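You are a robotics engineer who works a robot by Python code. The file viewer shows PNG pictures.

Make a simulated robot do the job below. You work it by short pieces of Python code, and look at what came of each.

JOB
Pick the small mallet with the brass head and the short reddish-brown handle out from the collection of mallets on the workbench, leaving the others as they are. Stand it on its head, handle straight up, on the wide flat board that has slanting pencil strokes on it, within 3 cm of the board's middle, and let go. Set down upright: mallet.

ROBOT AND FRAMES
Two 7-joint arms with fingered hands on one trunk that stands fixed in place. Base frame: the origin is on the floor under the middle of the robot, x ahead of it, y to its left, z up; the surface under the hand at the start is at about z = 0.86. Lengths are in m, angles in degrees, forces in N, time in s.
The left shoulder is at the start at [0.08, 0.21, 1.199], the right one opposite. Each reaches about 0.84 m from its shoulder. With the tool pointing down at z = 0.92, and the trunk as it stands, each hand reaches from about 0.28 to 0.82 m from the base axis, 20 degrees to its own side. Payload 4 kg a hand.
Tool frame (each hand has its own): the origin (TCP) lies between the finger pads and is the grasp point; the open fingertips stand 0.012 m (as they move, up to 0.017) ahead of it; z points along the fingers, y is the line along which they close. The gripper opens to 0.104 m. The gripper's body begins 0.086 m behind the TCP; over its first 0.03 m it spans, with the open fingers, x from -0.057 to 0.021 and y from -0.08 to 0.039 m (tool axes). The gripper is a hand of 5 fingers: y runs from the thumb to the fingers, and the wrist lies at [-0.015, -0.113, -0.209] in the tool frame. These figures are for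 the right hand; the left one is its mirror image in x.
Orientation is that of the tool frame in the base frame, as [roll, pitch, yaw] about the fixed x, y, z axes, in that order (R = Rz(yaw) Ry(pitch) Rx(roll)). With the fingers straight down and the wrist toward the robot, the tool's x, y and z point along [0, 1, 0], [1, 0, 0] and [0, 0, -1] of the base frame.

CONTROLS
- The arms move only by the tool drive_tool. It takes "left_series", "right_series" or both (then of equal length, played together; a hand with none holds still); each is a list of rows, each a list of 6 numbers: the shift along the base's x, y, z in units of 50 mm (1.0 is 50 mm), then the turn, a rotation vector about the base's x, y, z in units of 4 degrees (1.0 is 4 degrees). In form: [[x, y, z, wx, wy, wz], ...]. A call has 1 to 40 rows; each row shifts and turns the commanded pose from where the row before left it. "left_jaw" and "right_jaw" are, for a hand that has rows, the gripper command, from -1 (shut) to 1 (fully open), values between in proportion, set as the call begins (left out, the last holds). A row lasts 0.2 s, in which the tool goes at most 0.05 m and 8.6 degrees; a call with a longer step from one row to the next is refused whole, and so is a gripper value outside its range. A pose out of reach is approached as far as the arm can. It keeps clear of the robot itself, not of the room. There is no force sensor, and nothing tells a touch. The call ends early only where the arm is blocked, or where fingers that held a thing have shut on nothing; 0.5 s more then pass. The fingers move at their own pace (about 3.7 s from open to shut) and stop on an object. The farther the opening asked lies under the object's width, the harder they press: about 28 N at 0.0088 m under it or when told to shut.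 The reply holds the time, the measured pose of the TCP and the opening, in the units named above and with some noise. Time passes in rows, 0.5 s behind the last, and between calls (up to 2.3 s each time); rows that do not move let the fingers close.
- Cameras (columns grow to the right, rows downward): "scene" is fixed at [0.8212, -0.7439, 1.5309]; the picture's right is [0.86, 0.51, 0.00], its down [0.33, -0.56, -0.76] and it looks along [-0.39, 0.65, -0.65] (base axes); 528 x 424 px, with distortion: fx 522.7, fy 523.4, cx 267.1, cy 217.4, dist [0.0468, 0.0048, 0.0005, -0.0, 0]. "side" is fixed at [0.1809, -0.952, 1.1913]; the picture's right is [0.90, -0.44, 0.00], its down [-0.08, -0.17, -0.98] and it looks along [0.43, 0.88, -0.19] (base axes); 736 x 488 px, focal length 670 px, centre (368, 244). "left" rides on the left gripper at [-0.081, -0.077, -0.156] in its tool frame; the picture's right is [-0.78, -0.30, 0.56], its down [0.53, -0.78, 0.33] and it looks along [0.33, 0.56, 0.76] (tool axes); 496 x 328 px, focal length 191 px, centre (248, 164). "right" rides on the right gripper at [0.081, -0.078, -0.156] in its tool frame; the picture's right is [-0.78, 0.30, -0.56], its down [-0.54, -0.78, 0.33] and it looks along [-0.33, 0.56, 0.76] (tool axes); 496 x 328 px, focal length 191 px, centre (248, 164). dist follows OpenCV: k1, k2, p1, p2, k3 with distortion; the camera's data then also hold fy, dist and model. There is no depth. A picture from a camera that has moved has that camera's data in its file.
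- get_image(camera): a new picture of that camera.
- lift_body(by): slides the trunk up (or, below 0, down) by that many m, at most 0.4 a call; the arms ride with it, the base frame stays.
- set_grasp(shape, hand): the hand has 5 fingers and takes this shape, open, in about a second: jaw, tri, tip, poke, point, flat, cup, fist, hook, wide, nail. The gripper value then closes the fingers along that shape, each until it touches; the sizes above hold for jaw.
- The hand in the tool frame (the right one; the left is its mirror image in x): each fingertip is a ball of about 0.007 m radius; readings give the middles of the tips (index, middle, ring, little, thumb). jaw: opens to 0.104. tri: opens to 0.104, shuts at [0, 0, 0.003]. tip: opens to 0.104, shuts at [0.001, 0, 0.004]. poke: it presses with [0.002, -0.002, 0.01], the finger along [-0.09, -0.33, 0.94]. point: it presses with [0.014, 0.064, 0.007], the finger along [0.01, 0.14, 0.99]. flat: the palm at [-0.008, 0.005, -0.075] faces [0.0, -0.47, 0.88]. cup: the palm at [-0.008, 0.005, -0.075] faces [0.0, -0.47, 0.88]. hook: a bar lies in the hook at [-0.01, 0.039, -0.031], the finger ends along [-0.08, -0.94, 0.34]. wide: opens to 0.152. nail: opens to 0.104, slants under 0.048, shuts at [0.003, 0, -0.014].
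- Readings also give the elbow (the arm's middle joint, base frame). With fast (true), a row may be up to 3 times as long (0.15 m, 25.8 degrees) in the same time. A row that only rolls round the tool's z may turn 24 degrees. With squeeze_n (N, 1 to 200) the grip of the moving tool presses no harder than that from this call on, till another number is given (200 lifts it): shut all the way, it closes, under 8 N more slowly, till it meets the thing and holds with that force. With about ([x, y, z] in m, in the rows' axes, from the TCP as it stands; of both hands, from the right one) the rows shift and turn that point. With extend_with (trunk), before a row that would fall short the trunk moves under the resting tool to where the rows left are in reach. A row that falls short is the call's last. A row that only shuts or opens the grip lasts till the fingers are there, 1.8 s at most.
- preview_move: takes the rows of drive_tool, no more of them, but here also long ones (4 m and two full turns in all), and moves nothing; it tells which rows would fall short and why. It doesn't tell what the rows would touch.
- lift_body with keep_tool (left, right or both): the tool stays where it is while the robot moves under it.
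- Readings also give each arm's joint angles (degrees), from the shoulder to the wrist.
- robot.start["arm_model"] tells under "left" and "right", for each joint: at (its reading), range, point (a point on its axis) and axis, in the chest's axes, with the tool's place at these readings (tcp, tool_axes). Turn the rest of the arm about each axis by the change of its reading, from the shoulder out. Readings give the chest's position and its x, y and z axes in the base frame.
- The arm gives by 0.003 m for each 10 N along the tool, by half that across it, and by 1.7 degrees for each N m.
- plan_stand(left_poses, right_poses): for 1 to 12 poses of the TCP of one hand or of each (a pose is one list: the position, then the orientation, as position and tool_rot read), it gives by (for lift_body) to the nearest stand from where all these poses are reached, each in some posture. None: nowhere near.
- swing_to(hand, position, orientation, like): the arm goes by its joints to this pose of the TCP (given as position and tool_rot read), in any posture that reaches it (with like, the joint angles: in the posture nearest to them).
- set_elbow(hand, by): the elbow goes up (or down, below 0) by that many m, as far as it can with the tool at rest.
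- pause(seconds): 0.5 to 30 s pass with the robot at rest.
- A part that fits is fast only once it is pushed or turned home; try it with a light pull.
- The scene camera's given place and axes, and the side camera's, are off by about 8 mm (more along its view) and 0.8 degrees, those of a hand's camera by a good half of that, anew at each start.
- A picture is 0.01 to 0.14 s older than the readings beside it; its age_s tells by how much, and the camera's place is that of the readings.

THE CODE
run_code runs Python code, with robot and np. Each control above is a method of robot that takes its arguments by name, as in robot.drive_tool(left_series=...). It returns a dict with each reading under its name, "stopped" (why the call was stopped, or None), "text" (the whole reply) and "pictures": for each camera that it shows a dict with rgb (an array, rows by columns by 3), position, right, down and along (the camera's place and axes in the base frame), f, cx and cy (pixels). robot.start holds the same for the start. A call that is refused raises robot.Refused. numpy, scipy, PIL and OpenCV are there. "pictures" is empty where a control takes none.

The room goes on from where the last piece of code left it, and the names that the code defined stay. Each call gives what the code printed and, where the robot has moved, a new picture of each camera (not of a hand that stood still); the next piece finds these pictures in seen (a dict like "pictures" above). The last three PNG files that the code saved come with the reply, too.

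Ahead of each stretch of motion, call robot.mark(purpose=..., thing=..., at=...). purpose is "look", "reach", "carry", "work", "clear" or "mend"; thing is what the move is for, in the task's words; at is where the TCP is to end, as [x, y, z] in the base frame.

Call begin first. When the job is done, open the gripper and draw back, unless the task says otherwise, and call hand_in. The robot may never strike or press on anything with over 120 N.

Request:
begin()

```text
The code runs in /workdir/runs/start0.
time_s: 0.0
left_position: [0.6069, -0.0836, 1.1322]
left_tool_rot: [-179.8, -0.2, 89.9]
left_grip_width: 0.1039
left_shape: jaw
left_fingertips: [[-0.0058, 0.0583, 0.0028], [0.011, 0.0588, 0.0032], [0.0282, 0.0601, -0.0007], [0.0432, 0.0574, -0.0184], [0.0004, -0.0588, 0.0025]]
left_joint angles: [-22.3, 81.3, -24.7, 54.5, 5.1, -102.1, 36.1]
left_elbow: [0.356, 0.1077, 1.1392]
right_position: [0.3344, -0.4902, 1.1854]
right_tool_rot: [-179.9, -0.2, 89.9]
right_grip_width: 0.1036
right_shape: jaw
right_fingertips: [[0.0057, 0.0579, 0.0033], [-0.0114, 0.0595, 0.0039], [-0.0278, 0.0587, 0.0003], [-0.0427, 0.0575, -0.0195], [-0.0001, -0.0587, 0.0024]]
right_joint angles: [88.1, 79.7, -27.4, 94.4, 81.7, -115.4, -4.3]
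right_elbow: [0.0817, -0.5024, 1.1271]
trunk travel left (down, up): [-0.574, 0.266]
chest position: [0.0029, -0.001, 1.1991]
chest axes: [[1.0, 0.0002, -0.0024], [-0.0002, 1.0, 0.0019], [0.0024, -0.0019, 1.0]]
at 0 s; pictures: scene, right, left, side
```

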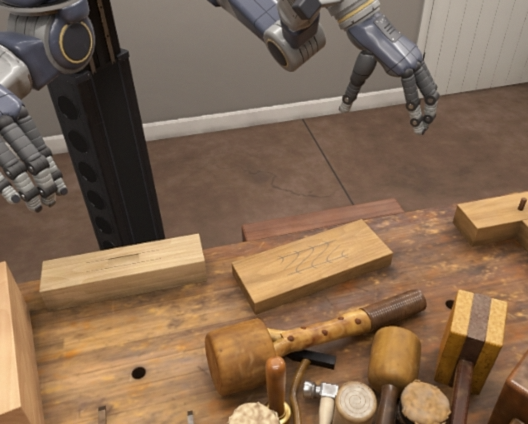

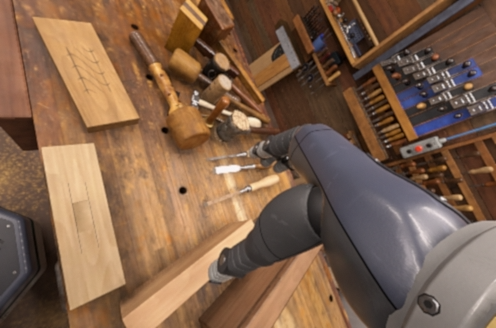

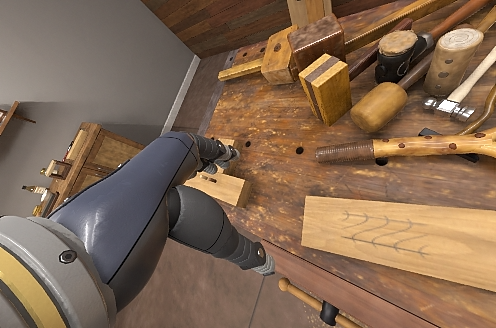

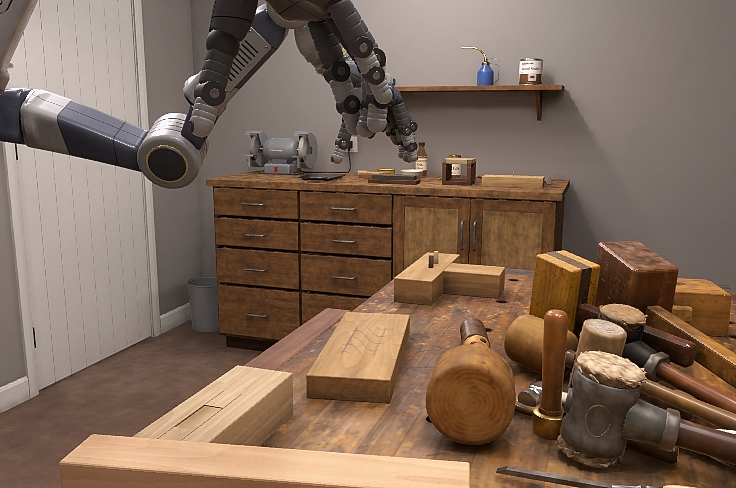

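```python
from PIL import Image
import cv2
S=robot.start
print(S.keys())
for k,p in S['pictures'].items():
    print(k,{a:(b if a!='rgb' else b.shape) for a,b in p.items()})
print(S['arm_model'])
def crop(p,box,s,name):
    im=Image.fromarray(p['rgb']).crop(box); im=im.resize((im.width*s,im.height*s),Image.BICUBIC); im.save(name)
P=S['pictures']
crop(P['side'],(480,270,680,480),5,'a.png')
crop(P['scene'],(190,300,400,424),5,'b.png')
crop(P['right'],(150,50,300,180),7,'c.png')
```

```text
dict_keys(['stopped', 'text', 'time_s', 'left_position', 'left_tool_rot', 'left_grip_width', 'left_shape', 'left_fingertips', 'left_joint angles', 'left_elbow', 'right_position', 'right_tool_rot', 'right_grip_width', 'right_shape', 'right_fingertips', 'right_joint angles', 'right_elbow', 'trunk travel left (down, up)', 'chest position', 'chest axes', 'pictures', 'arm_model'])
scene {'position': array([ 0.8212, -0.7439,  1.5309]), 'right': array([0.8599, 0.5105, 0.    ]), 'down': array([ 0.3312, -0.5578, -0.761 ]), 'along': array([-0.3885,  0.6544, -0.6487]), 'f': 522.7, 'cx': 267.1, 'cy': 217.4, 'fy': 523.4, 'dist': array([ 0.0468,  0.0048,  0.0005, -0.    ,  0.    ]), 'model': 'radial', 'age_s': 0.097, 'rgb': (424, 528, 3)}
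right {'position': array([ 0.2573, -0.4068,  1.3419]), 'right': array([ 0.2971, -0.7771,  0.555 ]), 'down': array([-0.7769, -0.5346, -0.3327]), 'along': array([ 0.5551, -0.3323, -0.7624]), 'f': 190.9, 'cx': 248.0, 'cy': 164.0, 'age_s': 0.038, 'rgb': (328, 496, 3)}
left {'position': array([ 0.5293, -0.1646,  1.2854]), 'right': array([-0.2964, -0.776 , -0.5568]), 'down': array([-0.7777,  0.5345, -0.331 ]), 'along': array([ 0.5545,  0.3348, -0.7619]), 'f': 190.9, 'cx': 248.0, 'cy': 164.0, 'age_s': 0.03, 'rgb': (328, 496, 3)}
side {'position': array([ 0.1809, -0.952 ,  1.1913]), 'right': array([ 0.8998, -0.4363,  0.    ]), 'down': array([-0.0818, -0.1686, -0.9823]), 'along': array([ 0.4285,  0.8839, -0.1874]), 'f': 670.4, 'cx': 368.0, 'cy': 244.0, 'age_s': 0.071, 'rgb': (488, 736, 3)}
{'left': {'at': [-22.35, 81.34, -24.67, 54.54, 5.06, -102.1, 36.06], 'range': [[-107.0, 107.0], [-66.0, 124.0], [-147.0, 147.0], [2.0, 147.0], [-164.0, 164.0], [-115.0, 115.0], [-172.0, 172.0]], 'point': [[0.077, 0.2124, 0.0699], [0.0771, 0.2123, -0.0001], [0.1595, 0.1784, -0.0134], [0.3522, 0.1082, -0.0624], [0.3852, 0.0542, 0.0125], [0.4878, -0.0629, 0.1444], [0.5301, -0.063, 0.0887]], 'axis': [[-0.0024, 0.0019, 1.0], [-0.3802, -0.9249, 0.0009], [-0.9147, 0.3762, 0.1477], [-0.4027, -0.8174, -0.412], [-0.5028, 0.5737, -0.6466], [-0.4686, -0.8095, -0.3537], [-0.6048, 0.0021, 0.7964]], 'slides': [False, False, False, False, False, False, False], 'tcp': [0.602, -0.0784, -0.0644], 'tool_axes': [[-0.0002, 1.0, -0.0028], [1.0, 0.0002, 0.0037], [0.0037, -0.0028, -1.0]]}, 'right': {'at': [88.09, 79.73, -27.37, 94.42, 81.73, -115.36, -4.29], 'range': [[-107.0, 107.0], [-66.0, 124.0], [-147.0, 147.0], [2.0, 147.0], [-164.0, 164.0], [-115.0, 115.0], [-172.0, 172.0]], 'point': [[0.077, -0.2076, 0.0707], [0.0771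, -0.2077, 0.0007], [0.0801, -0.2962, -0.0152], [0.0778, -0.5, -0.0697], [0.1205, -0.4864, 0.0175], [0.2141, -0.4997, 0.1983], [0.2564, -0.4998, 0.1426]], 'axis': [[0.0024, -0.0019, -1.0], [-0.9994, -0.0333, -0.0023], [0.0332, -0.9838, -0.1763], [-0.8859, -0.1106, 0.4505], [0.4588, -0.0651, 0.8862], [-0.0594, -0.9973, -0.0425], [0.6047, -0.0021, -0.7964]], 'slides': [False, False, False, False, False, False, False], 'tcp': [0.3283, -0.4853, -0.0105], 'tool_axes': [[-0.0002, 1.0, -0.0028], [1.0, 0.0002, 0.0036], [0.0036, -0.0028, -1.0]]}}
at 0 s; pictures: a.png, b.png, c.png
```

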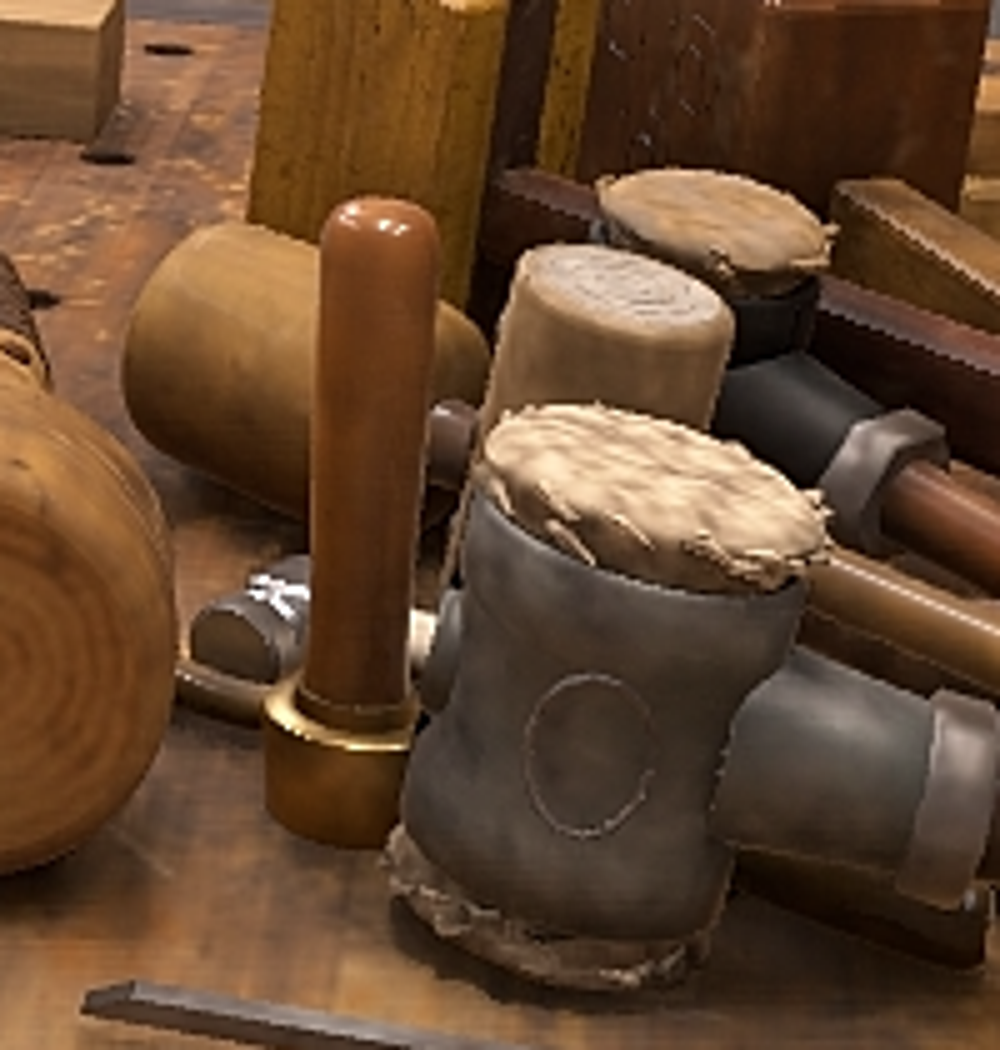

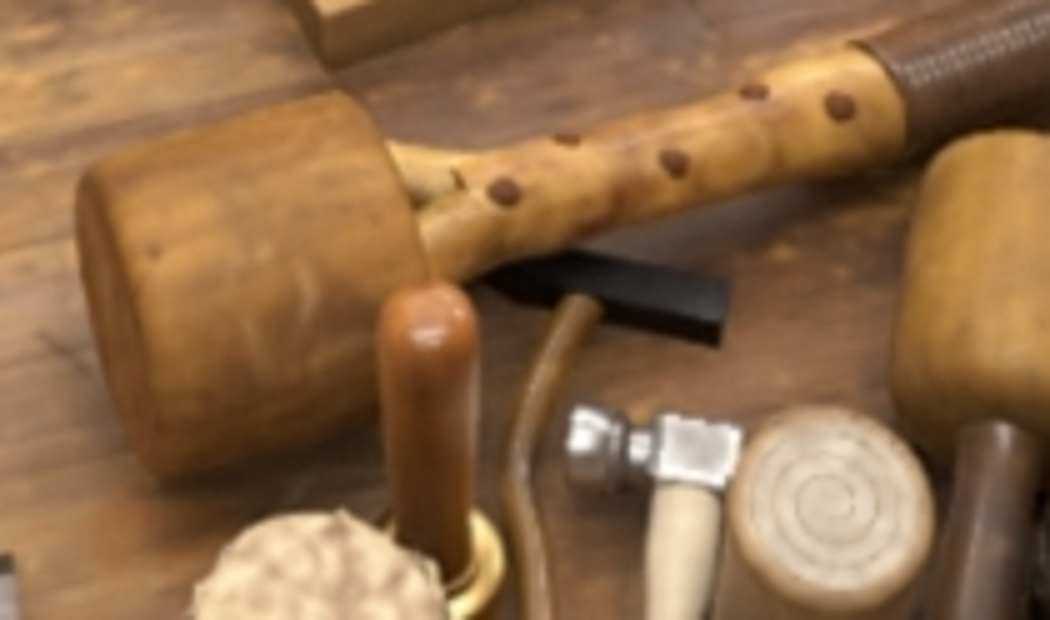

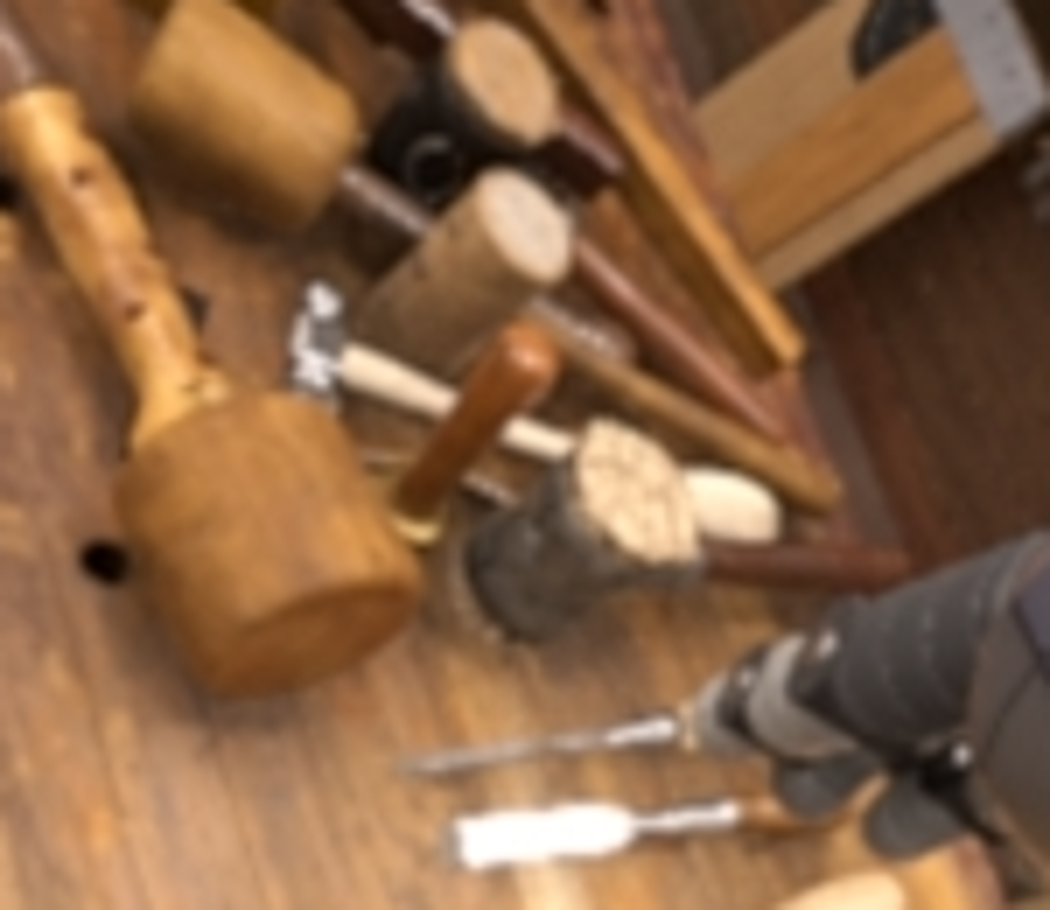

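```python
crop(P['side'],(290,295,430,415),7,'a.png')
crop(P['scene'],(220,200,410,325),5,'b.png')
crop(P['right'],(20,0,190,200),5,'c.png')
```

```text
at 0 s; pictures: a.png, b.png, c.png
```

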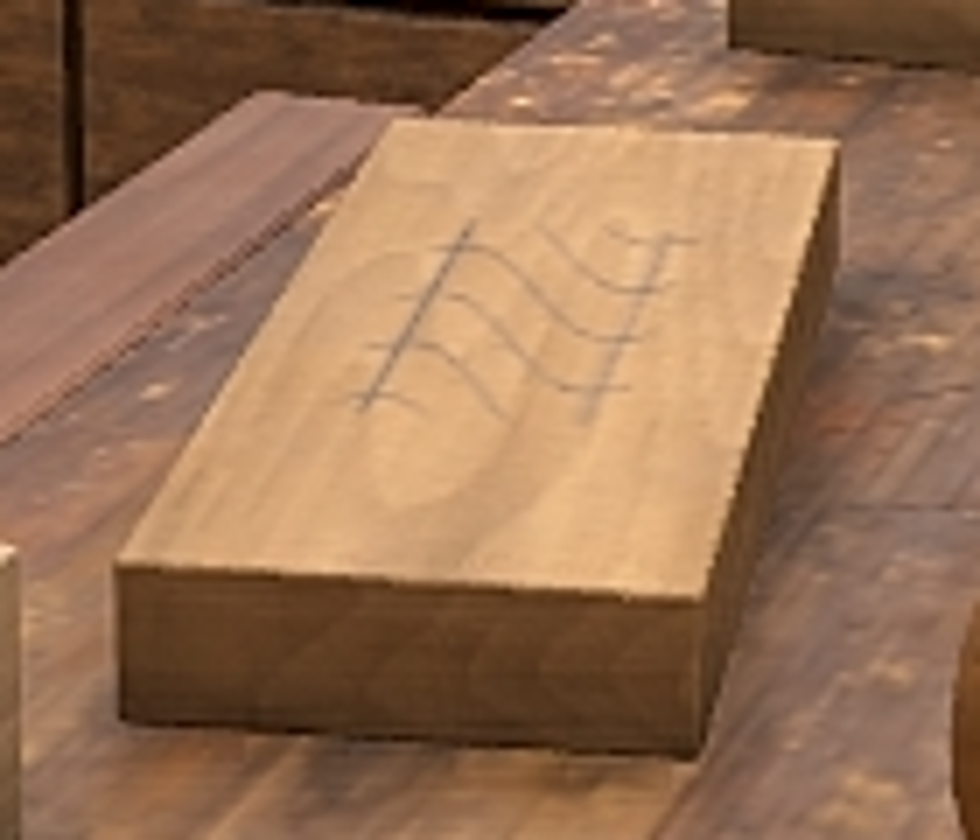

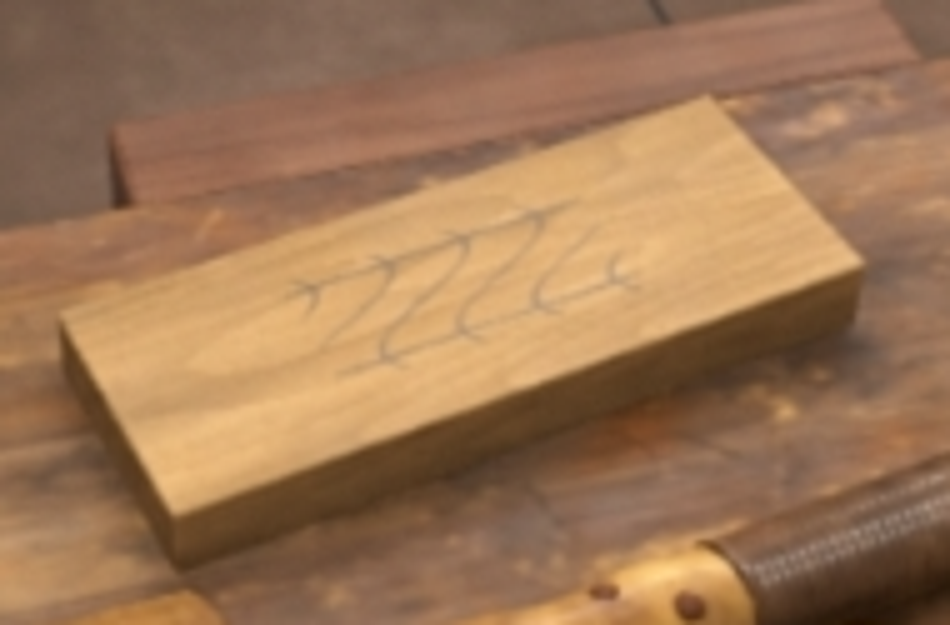

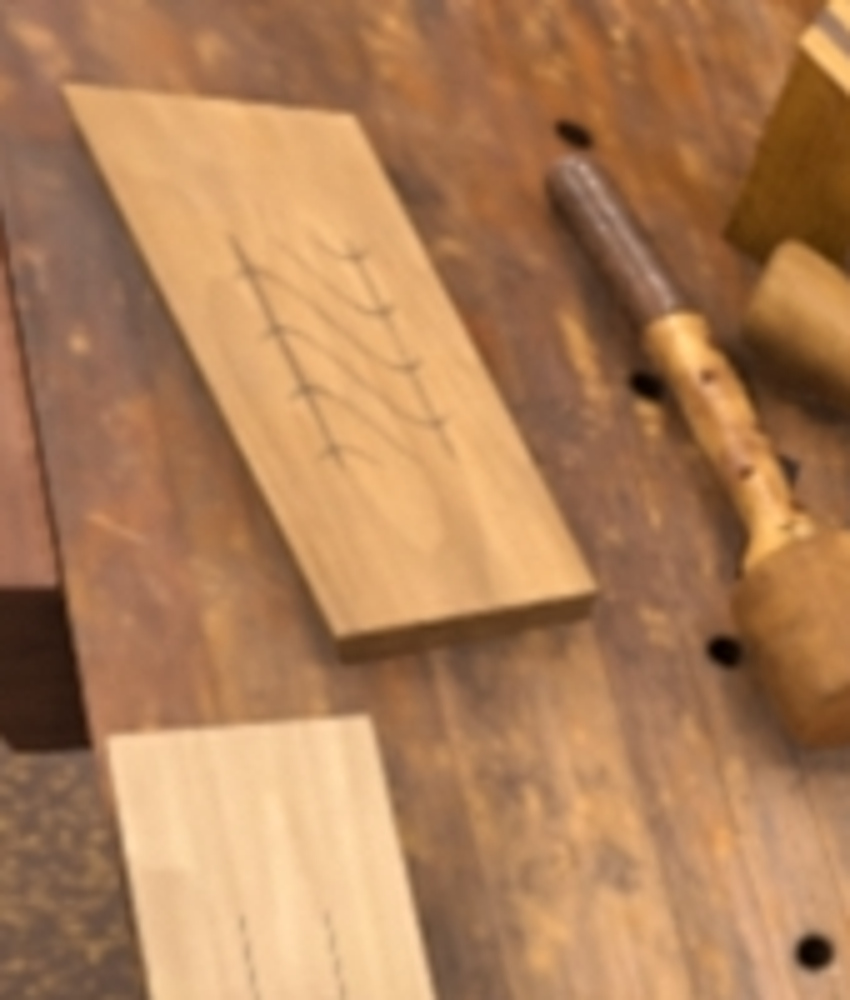

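```python
crop(P['left'],(280,0,496,310),4,'a.png')
crop(P['scene'],(0,180,528,424),3,'b.png')
crop(P['side'],(120,230,736,488),2,'c.png')
```

```text
at 0 s; pictures: a.png, b.png, c.png
```

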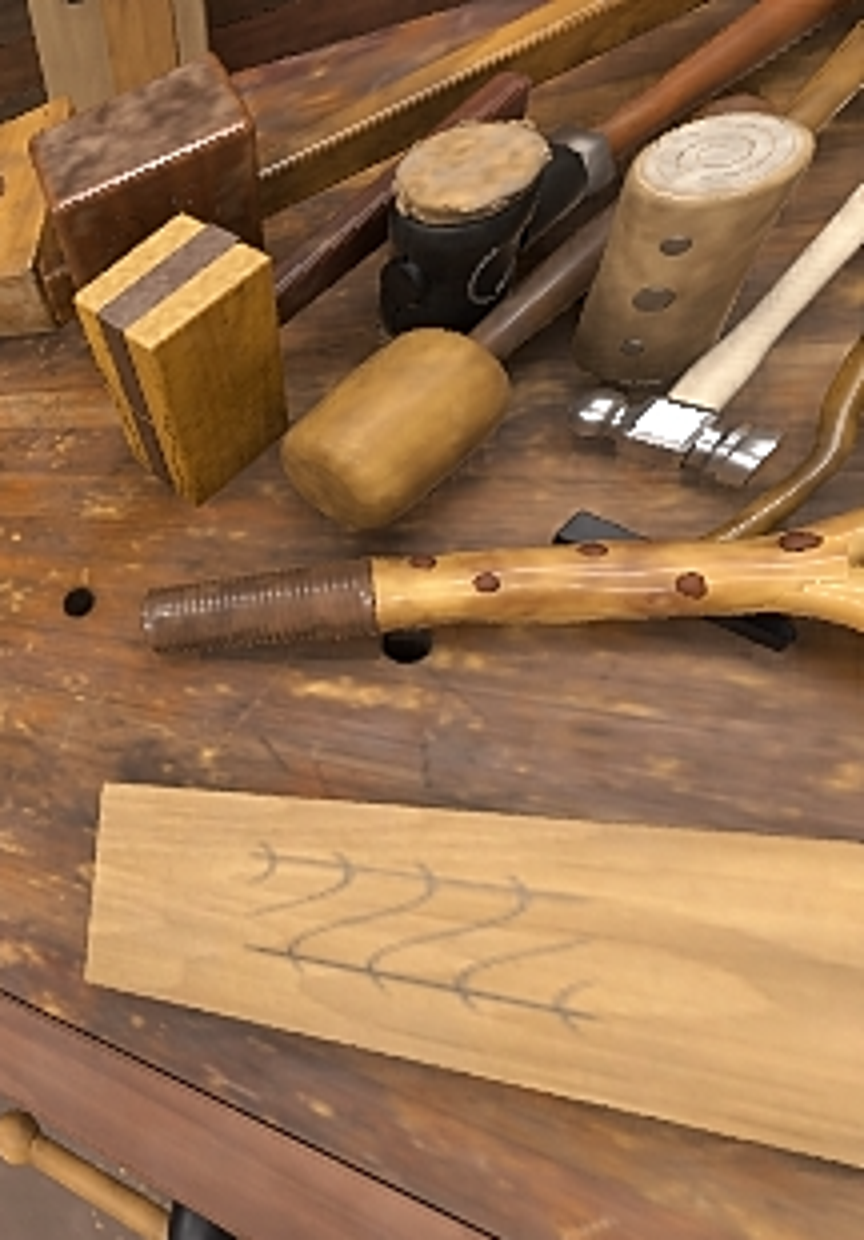

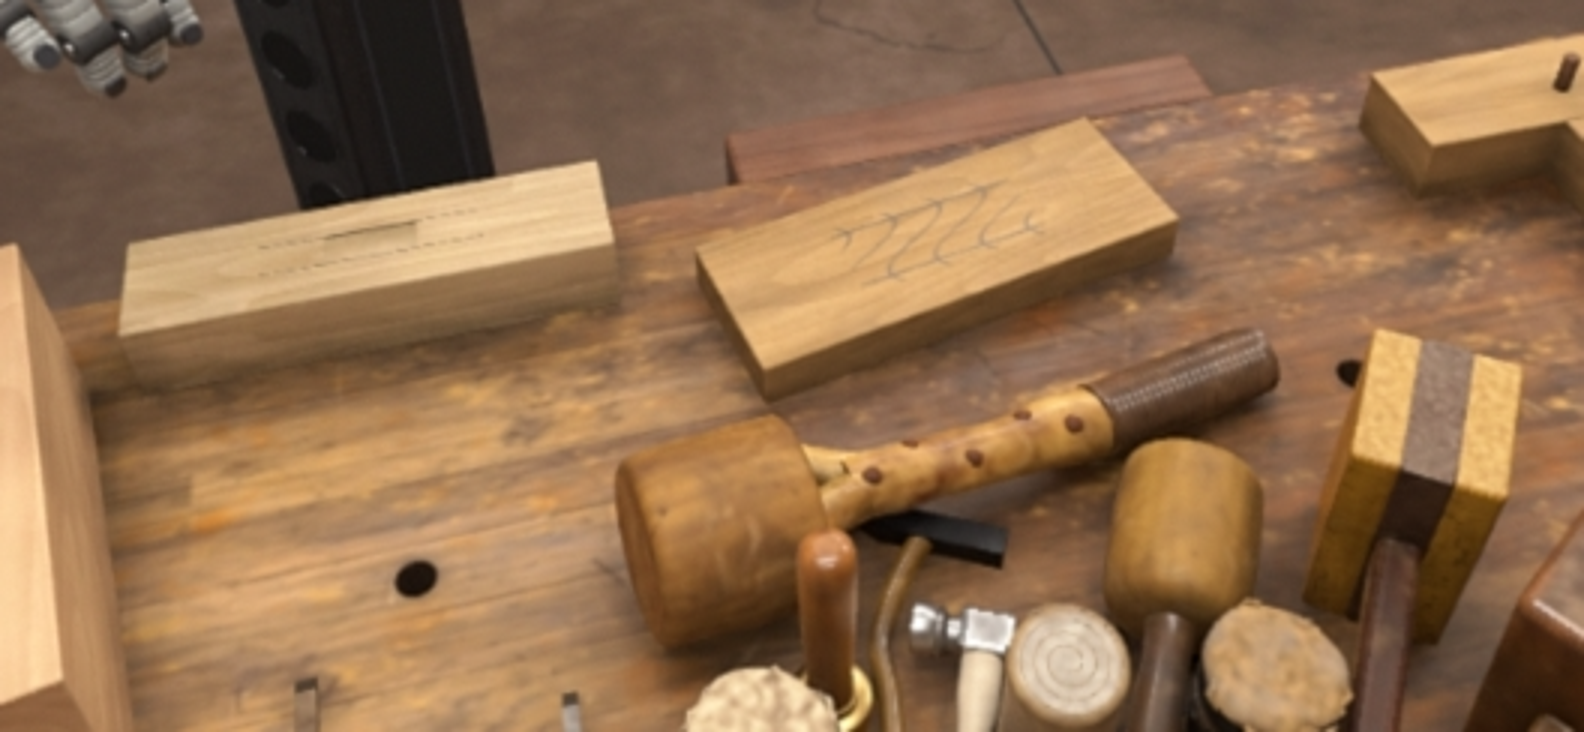

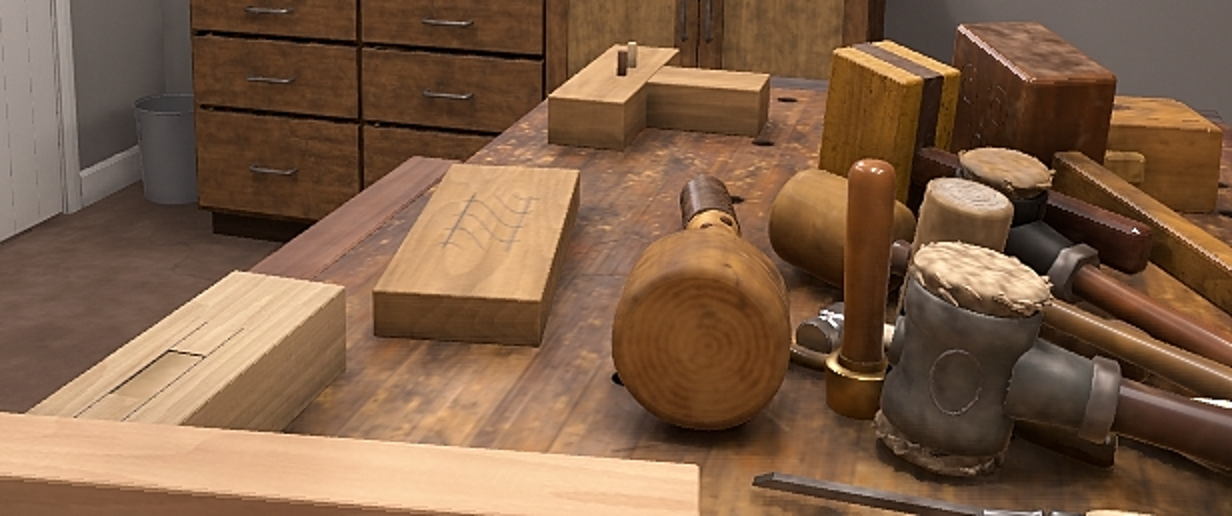

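```python
from scipy.optimize import least_squares
from scipy.spatial.transform import Rotation as Rot
np.set_printoptions(precision=4,suppress=True,linewidth=150)
def camR(p): return np.array([p['right'],p['down'],p['along']]).T
def proj(p,X,d=np.zeros(6)):
    R=camR(p)@Rot.from_rotvec(d[3:]).as_matrix(); c=np.array(p['position'])+camR(p)@d[:3]
    q=(np.atleast_2d(X)-c)@R; x=q[:,0]/q[:,2]; y=q[:,1]/q[:,2]
    if 'dist' in p:
        k1,k2,p1,p2,k3=p['dist']; r2=x*x+y*y; f=1+k1*r2+k2*r2**2+k3*r2**3
        x,y=x*f+2*p1*x*y+p2*(r2+2*x*x), y*f+p1*(r2+2*y*y)+2*p2*x*y
    return np.c_[p['f']*x+p['cx'],p.get('fy',p['f'])*y+p['cy']]
def T(off,s): return lambda u,v:(off[0]+u/s,off[1]+v/s)
sb=T((290,295),7); cb=T((220,200),5); rb=T((20,0),5); lb=T((280,0),4)
sm=T((480,270),5); cm=T((190,300),5); rm=T((150,50),7); c3=T((0,180),3); s2=T((120,230),2)
O={
'A':dict(side=sb(118,563),scene=cb(60,316),right=rb(338,640)),
'B':dict(side=sb(703,600),scene=cb(176,517),right=rb(596,589)),
'C':dict(side=sb(838,143),scene=cb(865,262),right=rb(354,115),left=lb(105,783)),
'D':dict(side=sb(394,120),scene=cb(709,95),right=rb(63,86),left=lb(85,980)),
'Bb':dict(side=sb(698,760),scene=cb(181,570),right=rb(590,616)),
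'Ab':dict(side=sb(120,720),scene=cb(63,368),right=rb(343,662)),
'htop':dict(side=sm(379,255),scene=cm(430,330),right=rm(520,358)),
'spiral':dict(scene=cm(832,503),side=sm(625,290),right=rm(524,226),left=lb(725,155)),
'black':dict(scene=c3(1275,668),side=sm(715,218),right=rm(503,82),left=lb(470,170)),
'grey':dict(side=sm(655,485),right=rm(637,495)),
'dog1':dict(scene=c3(416,578),right=rb(813,951)),
'dog4':dict(right=rb(573,133),left=lb(78,602),scene=c3(1354,373)),
'm1':dict(scene=c3(597,161),right=rb(109,737),side=s2(234,271)),
'm2':dict(scene=c3(614,243),right=rb(369,714),side=s2(345,287)),
}
for i,(a,b,c,d) in enumerate(zip([(312,290),(385,264),(463,240),(541,214),(387,359),(463,332),(541,306),(617,280)],
 [(333,454),(303,390),(275,331),(248,271),(437,424),(410,366),(384,312),(358,256)],
 [(565,1011),(463,991),(374,974),(292,957),(525,893),(433,880),(349,868),(272,860)],
 [(370,398),(402,346),(430,296),(459,248),(600,388),(620,338),(645,290),(662,240)])):
    O['t%d'%i]=dict(scene=cb(*a),right=rb(*b),left=lb(*c),side=sb(*d))
cams=['scene','side','right','left']; names=list(O)
def res(v):
    r=[]
    for i,c in enumerate(cams):
        k=1 if i<2 else .55
        r+=list(v[6*i:6*i+3]/(np.array([.005,.005,.008])*k))+list(v[6*i+3:6*i+6]/(np.radians(.55)*k))
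    for j,n in enumerate(names):
        X=v[24+3*j:27+3*j]
        for c,uv in O[n].items():
            i=cams.index(c); r+=list((proj(P[c],X,v[6*i:6*i+6])[0]-uv)/.5)
    return np.array(r)
v0=np.r_[np.zeros(24),np.tile([.55,-.2,.9],len(names))]
sol=least_squares(res,v0,loss='soft_l1'); v=sol.x
cov=np.linalg.inv(sol.jac.T@sol.jac); sd=np.sqrt(np.diag(cov))
D={c:v[6*i:6*i+6] for i,c in enumerate(cams)}
for c in cams: print(c,D[c][:3],np.degrees(D[c][3:]))
X={n:v[24+3*j:27+3*j] for j,n in enumerate(names)}
for j,n in enumerate(names): print(n,X[n],sd[24+3*j:27+3*j],{c:np.round(proj(P[c],X[n],D[c])[0]-uv,1).tolist() for c,uv in O[n].items()})
print('board',np.mean([X[k] for k in 'ABCD'],0))
```

```text
scene [-0.0013  0.0032  0.0004] [-0.2645 -0.9549  0.2694]
side [-0.0041  0.0006  0.0016] [-0.0916 -0.2064 -0.618 ]
right [ 0.001  -0.0001  0.0078] [ 0.1556 -0.0265 -0.3007]
left [-0.0022  0.0004 -0.0025] [0.1613 0.0487 0.5548]
A [ 0.4369 -0.247   0.8885] [0.0031 0.0033 0.0051] {'side': [-0.0, 0.3], 'scene': [-0.2, -0.3], 'right': [0.2, -1.1]}
B [ 0.519  -0.3021  0.8892] [0.0032 0.003  0.0049] {'side': [-0.1, 0.1], 'scene': [0.0, -0.1], 'right': [0.1, -0.1]}
C [ 0.6638 -0.0874  0.8903] [0.004  0.0042 0.0057] {'side': [0.1, -0.3], 'scene': [-0.2, 0.4], 'right': [-0.3, 0.2], 'left': [-0.3, -0.1]}
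D [ 0.5823 -0.0322  0.8897] [0.0037 0.0046 0.0059] {'side': [0.2, 0.0], 'scene': [-0.2, 0.3], 'right': [-0.1, -0.3], 'left': [0.0, 0.0]}
Bb [ 0.5192 -0.3011  0.8609] [0.0032 0.0031 0.0051] {'side': [0.0, -0.2], 'scene': [-0.0, 0.5], 'right': [-0.4, 0.1]}
Ab [ 0.4371 -0.2464  0.8609] [0.0032 0.0033 0.0053] {'side': [-0.2, -0.3], 'scene': [0.4, 0.3], 'right': [0.1, 0.5]}
htop [ 0.6373 -0.4378  0.9855] [0.0033 0.0027 0.0041] {'side': [-0.2, -0.3], 'scene': [0.1, 0.4], 'right': [-0.2, 0.4]}
spiral [ 0.7324 -0.4131  0.9577] [0.0038 0.0028 0.0045] {'scene': [-0.2, -0.2], 'side': [0.3, 0.0], 'right': [0.1, -0.2], 'left': [-0.1, 0.2]}
black [ 0.802  -0.3719  0.9544] [0.0043 0.0029 0.0047] {'scene': [0.0, 0.0], 'side': [-0.2, 0.3], 'right': [-0.0, -0.4], 'left': [0.0, -0.4]}
grey [ 0.6474 -0.5061  0.9581] [0.0037 0.003  0.0042] {'side': [0.0, -0.0], 'right': [-0.2, 0.1]}
dog1 [ 0.4278 -0.477   0.8599] [0.0033 0.003  0.0049] {'scene': [0.1, -0.0], 'right': [0.1, 0.1]}
dog4 [ 0.7804 -0.123   0.8629] [0.0047 0.004  0.0059] {'right': [-0.0, 0.1], 'left': [0.4, 0.1], 'scene': [0.2, -0.1]}
m1 [ 0.3581 -0.2324  0.9084] [0.0031 0.0033 0.005 ] {'scene': [-0.3, -0.2], 'right': [-0.1, -0.2], 'side': [0.2, 0.2]}
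m2 [ 0.4075 -0.2812  0.9086] [0.003  0.0031 0.0048] {'scene': [0.2, -0.3], 'right': [0.1, 0.2], 'side': [-0.0, 0.1]}
t0 [ 0.5057 -0.1952  0.8904] [0.0032 0.0034 0.0052] {'scene': [-0.5, -0.0], 'right': [0.4, -0.7], 'left': [-0.2, 0.3], 'side': [0.1, 0.2]}
t1 [ 0.5225 -0.171   0.8905] [0.0033 0.0035 0.0053] {'scene': [0.3, 0.0], 'right': [0.5, 0.1], 'left': [-0.0, 0.3], 'side': [-0.1, -0.1]}
t2 [ 0.5392 -0.1469  0.8905] [0.0033 0.0037 0.0054] {'scene': [-0.3, -0.1], 'right': [0.2, 0.0], 'left': [-0.3, -0.0], 'side': [-0.1, 0.0]}
t3 [ 0.5566 -0.1226  0.8908] [0.0034 0.0039 0.0055] {'scene': [-0.7, 0.2], 'right': [-0.0, -0.1], 'left': [-0.3, -0.2], 'side': [-0.0, -0.0]}
t4 [ 0.5449 -0.2106  0.8916] [0.0033 0.0033 0.0051] {'scene': [0.3, -0.2], 'right': [0.1, -0.1], 'left': [0.2, -0.1], 'side': [-0.2, 0.2]}
t5 [ 0.5611 -0.1869  0.8917] [0.0034 0.0034 0.0052] {'scene': [0.4, -0.1], 'right': [-0.0, 0.4], 'left': [0.1, 0.1], 'side': [0.1, -0.1]}
t6 [ 0.5782 -0.1631  0.8916] [0.0035 0.0036 0.0053] {'scene': [0.2, 0.1], 'right': [-0.1, 0.1], 'left': [0.1, -0.0], 'side': [-0.1, -0.1]}
t7 [ 0.5947 -0.1386  0.892 ] [0.0036 0.0038 0.0054] {'scene': [0.1, -0.2], 'right': [-0.7, 0.1], 'left': [0.2, -0.4], 'side': [0.1, 0.1]}
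board [ 0.5505 -0.1672  0.8894]
at 0 s; pictures: none, as the robot has not moved
```

```python
def ease(n):
    t=np.linspace(0,1,n+1); return (1-np.cos(np.pi*t))/2
def bez(pts,n):
    pts=np.array(pts,float); t=np.linspace(0,1,400)[:,None]; c=[np.tile(p,(400,1)) for p in pts]
    while len(c)>1: c=[(1-t)*a+t*b for a,b in zip(c[:-1],c[1:])]
    c=c[0]; s=np.r_[0,np.cumsum(np.linalg.norm(np.diff(c,axis=0),axis=1))]
    return np.array([np.interp(ease(n)*s[-1],s,c[:,k]) for k in range(3)]).T
def rows(path,rot=(0,0,0)):
    d=np.diff(path,axis=0)/.05; w=np.diff(ease(len(d)))[:,None]*np.array(rot)/4
    return np.c_[d,w].tolist()
r0=np.array(S['right_position']); l0=np.array(S['left_position'])
pre=np.array([.637,-.4355,1.04])
Rr=rows(bez([r0,[.62,-.44,1.14],pre],13)); Lr=rows(bez([l0,[.55,.14,1.135]],13))
print(np.linalg.norm(np.array(Rr)[:,:3],axis=1).max())
print(robot.preview_move(right_series=Rr,left_series=Lr)['text'])
more=rows(np.array([pre,[.637,-.4355,.98],[.637,-.4355,1.11],[.55,-.165,1.08],[.55,-.165,1.008]]))
print(robot.preview_move(right_series=Rr+more,left_series=Lr+[[0]*6]*4)['text'])
```

```text
0.8595048691378039
every row is in reach
left fingertips at the last pose, as now bent (base frame): [[0.607, 0.136, 1.132], [0.608, 0.153, 1.131], [0.609, 0.17, 1.135], [0.606, 0.185, 1.154], [0.49, 0.142, 1.133]]
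right fingertips at the last pose, as now bent (base frame): [[0.693, -0.428, 1.038], [0.694, -0.445, 1.037], [0.694, -0.462, 1.041], [0.692, -0.477, 1.06], [0.576, -0.434, 1.039]]
every row is in reach
left fingertips at the last pose, as now bent (base frame): [[0.607, 0.136, 1.132], [0.608, 0.153, 1.131], [0.609, 0.17, 1.135], [0.606, 0.185, 1.154], [0.49, 0.142, 1.133]]
right fingertips at the last pose, as now bent (base frame): [[0.606, -0.157, 1.006], [0.607, -0.174, 1.005], [0.607, -0.191, 1.009], [0.605, -0.206, 1.028], [0.489, -0.163, 1.007]]
at 0 s; pictures: scene, side
```

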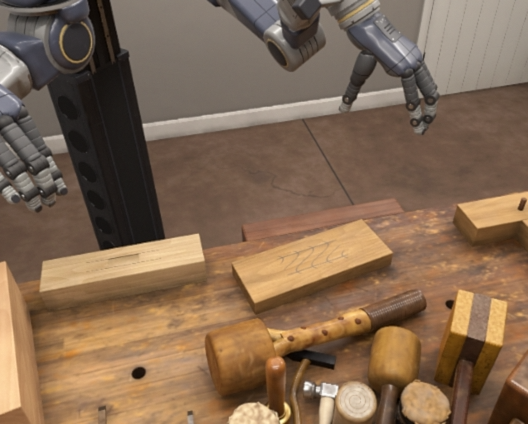

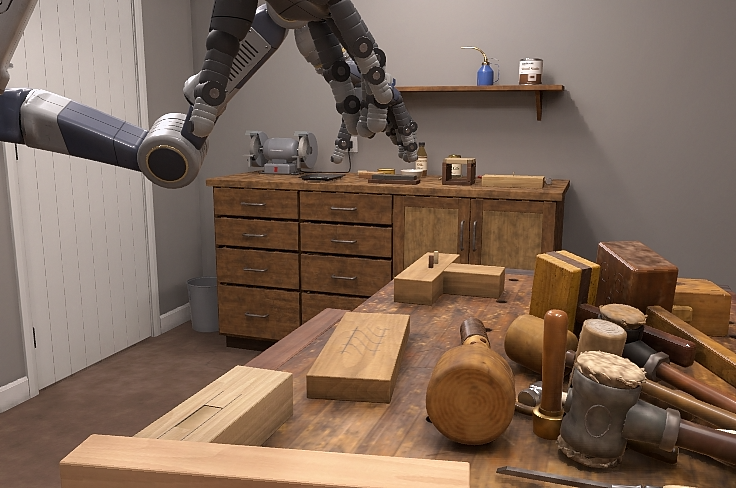

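```python
robot.mark(purpose="reach",thing="small mallet with the brass head",at=[.637,-.4355,.98])
r1=robot.drive_tool(right_series=Rr,left_series=Lr,right_jaw=0.15)
print(r1['text'])
Q={c:robot.get_image(camera=c)['pictures'][c] for c in ['right','side','scene']}
crop(Q['right'],(0,0,496,328),3,'a.png')
crop(Q['side'],(460,170,680,460),4,'b.png')
crop(Q['scene'],(170,220,390,424),5,'c.png')
for c in Q: print(c,proj(Q[c],X['htop'],D[c]),Q[c]['position'])
```

```text
time_s: 3.8
left_position: [0.5495, 0.1422, 1.1357]
left_tool_rot: [-179.8, -0.2, 89.9]
left_grip_width: 0.1039
left_shape: jaw
left_fingertips: [[-0.0058, 0.0583, 0.0028], [0.011, 0.0588, 0.0032], [0.0282, 0.0601, -0.0007], [0.0432, 0.0574, -0.0184], [0.0004, -0.0588, 0.0025]]
left_joint angles: [17.7, 73.8, -34.1, 92.7, 33.0, -115.9, 32.0]
left_elbow: [0.349, 0.3094, 1.1]
right_position: [0.6346, -0.4348, 1.0403]
right_tool_rot: [-179.9, -0.2, 89.9]
right_grip_width: 0.0598
right_shape: jaw
right_fingertips: [[0.006, 0.036, 0.0034], [-0.0115, 0.0374, 0.0035], [-0.0267, 0.0376, 0.0005], [-0.043, 0.0388, -0.0121], [-0.0001, -0.037, 0.0031]]
right_joint angles: [53.4, 79.7, -57.6, 59.4, 64.4, -74.2, -2.1]
right_elbow: [0.2422, -0.4559, 1.1346]
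left joints allow a turn about the tool's z of: [120.0, -60.0]
right joints allow a turn about the tool's z of: [110.0, -50.0]
trunk travel left (down, up): [-0.574, 0.266]
chest position: [0.0042, -0.0008, 1.2]
chest axes: [[1.0, 0.0, -0.0031], [0.0, 1.0, 0.0008], [0.0031, -0.0008, 1.0]]
right [[223.8111 211.0967]] [ 0.5593 -0.3516  1.197 ]
side [[555.6347 320.6889]] [ 0.1809 -0.952   1.1913]
scene [[276.0919 366.3726]] [ 0.8212 -0.7439  1.5309]
at 4 s; pictures: scene, right, left, side, a.png, b.png, c.png
```

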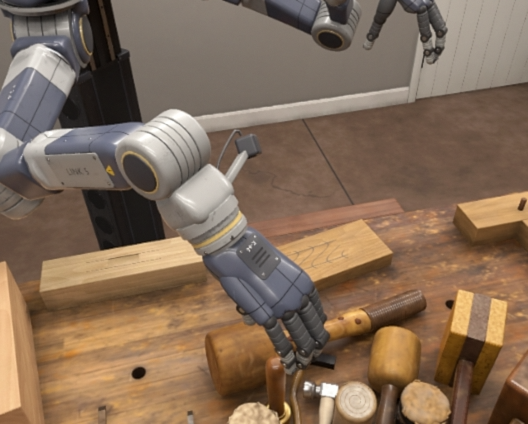

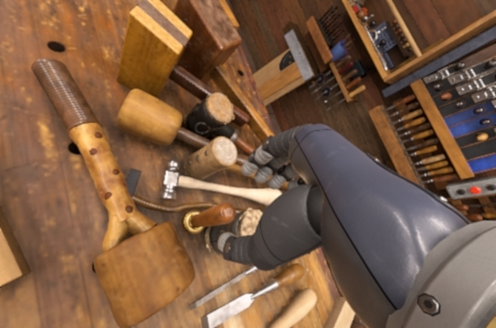

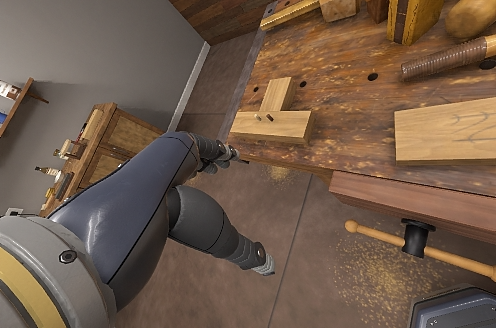

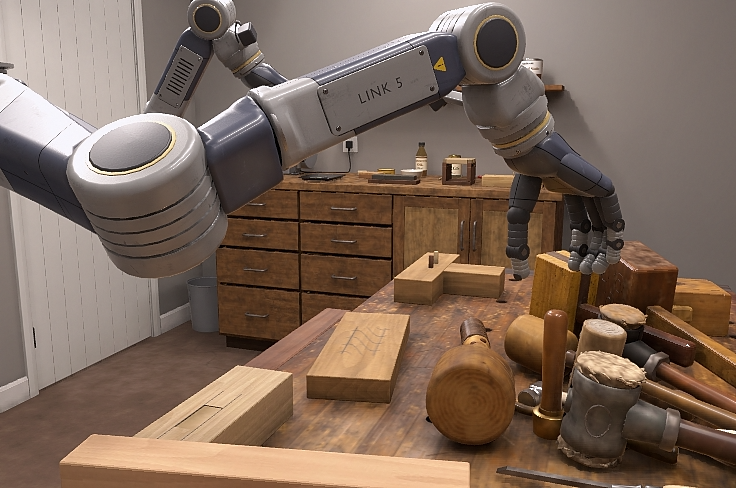

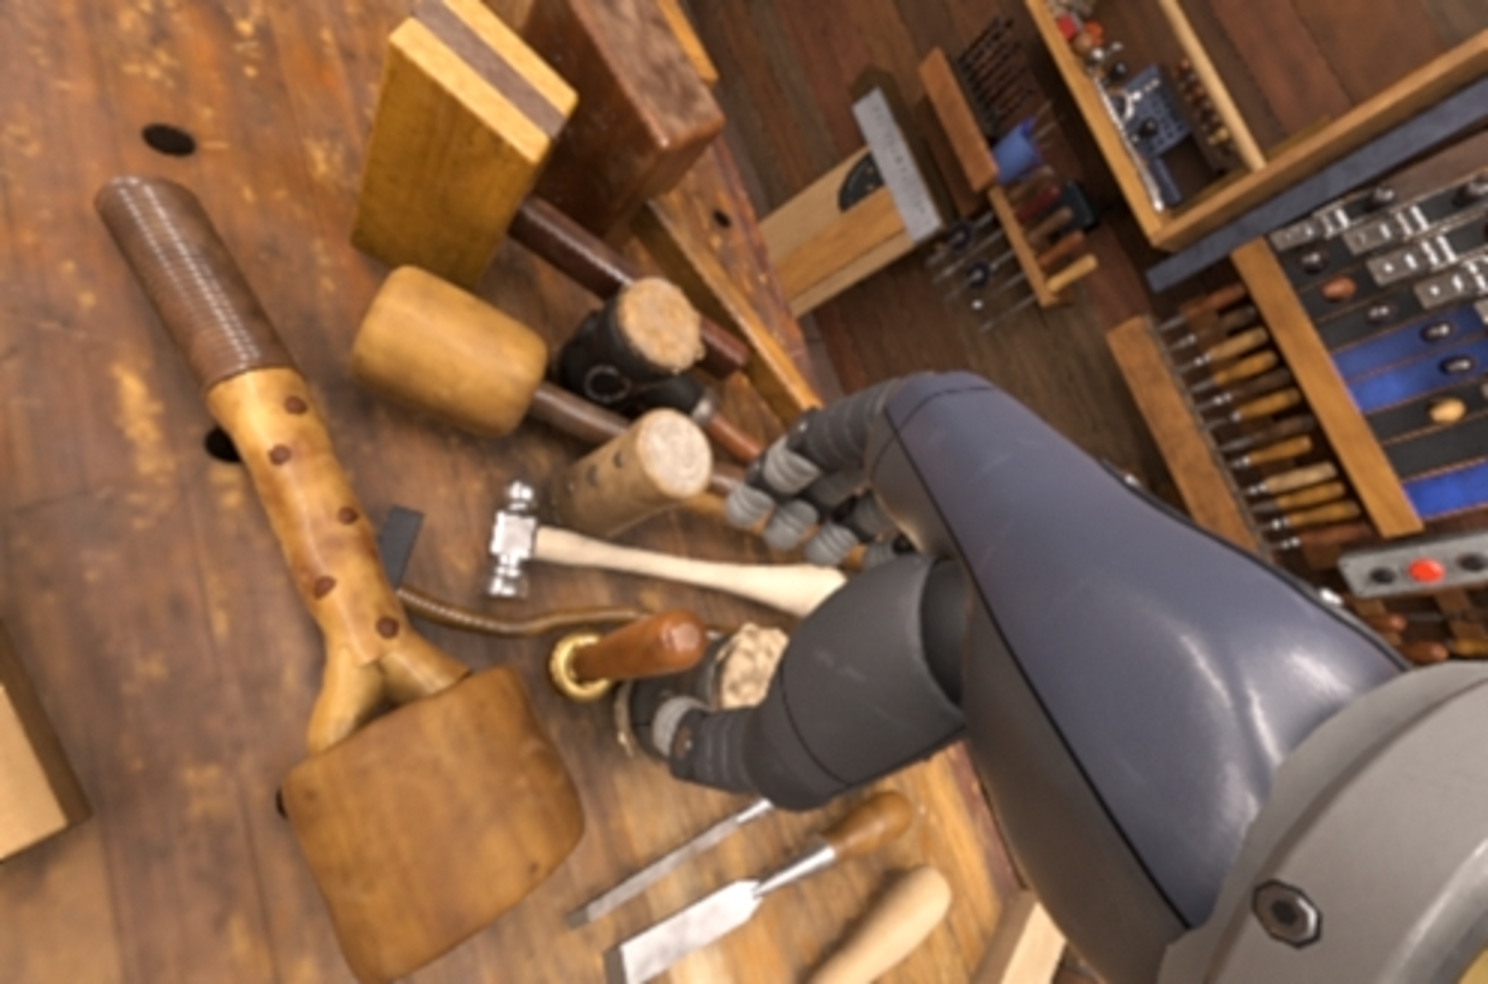

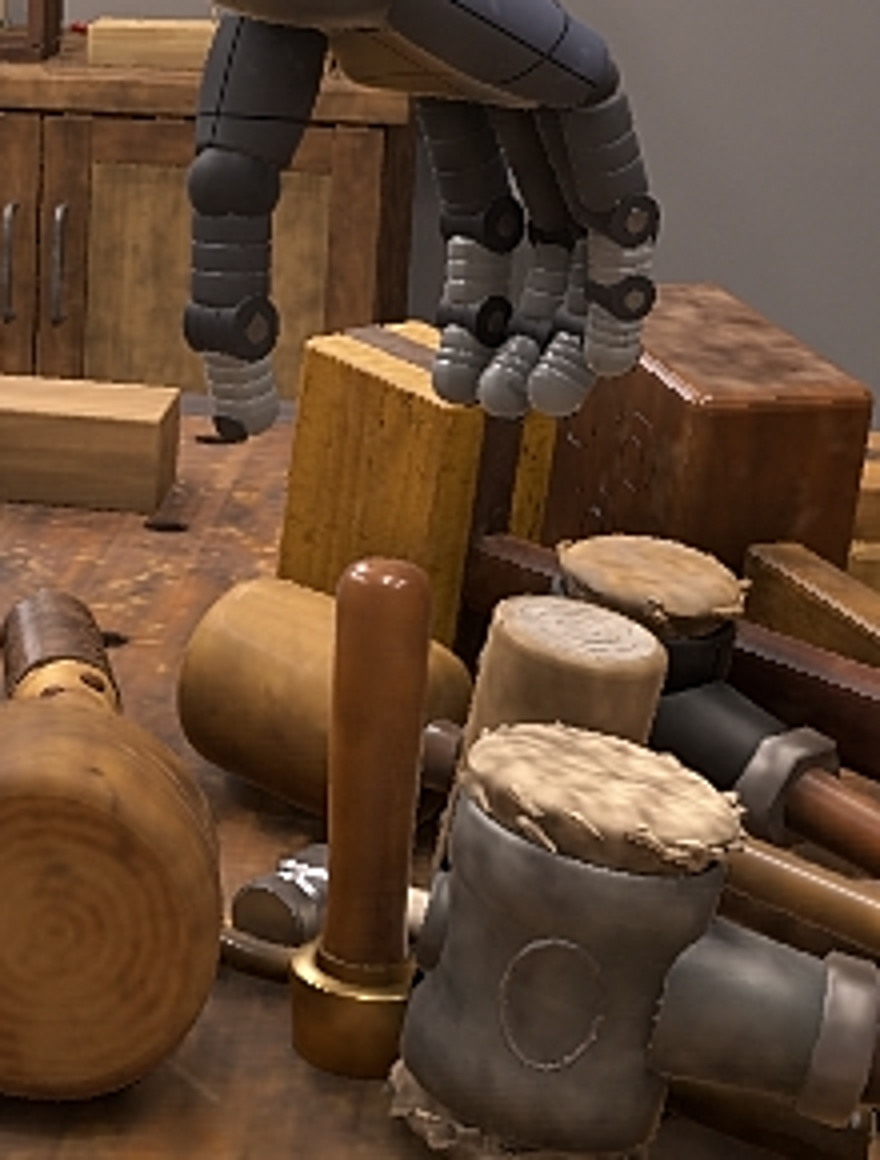

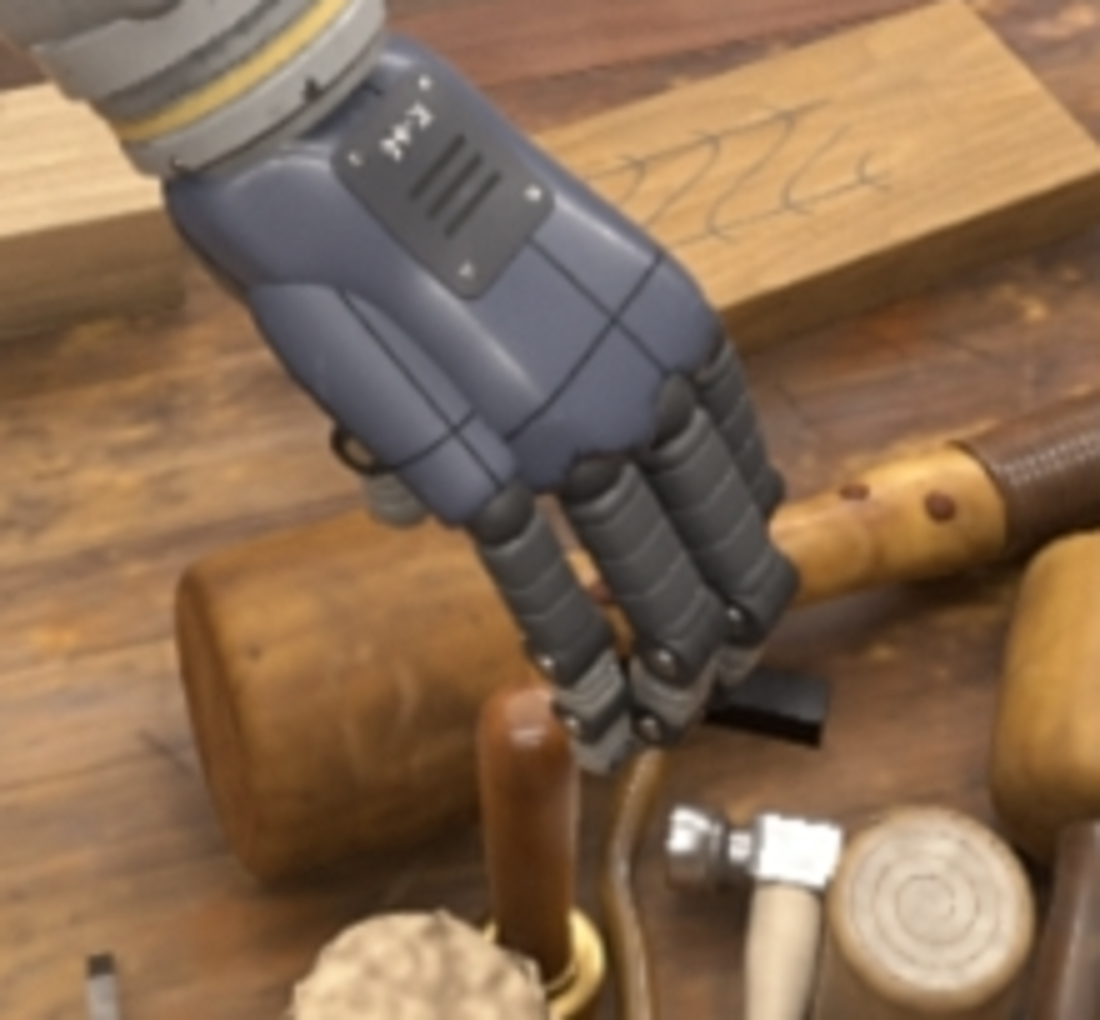

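```python
from PIL import ImageDraw
def tips(r):
    R=Rot.from_euler('xyz',r['right_tool_rot'],degrees=True).as_matrix()
    return np.array(r['right_position'])+np.array(r['right_fingertips'])@R.T
def over(p,d,pts,rad,box,s,name):
    im=Image.fromarray(p['rgb']).crop(box); im=im.resize((im.width*s,im.height*s),Image.BICUBIC); dr=ImageDraw.Draw(im)
    for x,a in zip(pts,rad):
        u=(proj(p,x,d)[0]-box[:2])*s; z=(x-p['position'])@p['along']; rr=a*p['f']/z*s
        dr.ellipse([u[0]-rr,u[1]-rr,u[0]+rr,u[1]+rr],outline=(0,255,0))
    im.save(name)
g=robot.get_image(camera='right'); print(g['text'])
pts=list(tips(r1))+[X['htop'],np.r_[X['htop'][:2],.882]]; rad=[.007]*5+[.012,.017]
over(Q['right'],D['right'],pts,rad,(170,125,310,265),7,'a.png')
over(Q['side'],D['side'],pts,rad,(495,230,635,370),7,'b.png')
over(Q['scene'],D['scene'],pts,rad,(220,290,354,424),7,'c.png')
Q['left']=robot.get_image(camera='left')['pictures']['left']
```

```text
taken
at 4 s; pictures: a.png, b.png, c.png
```

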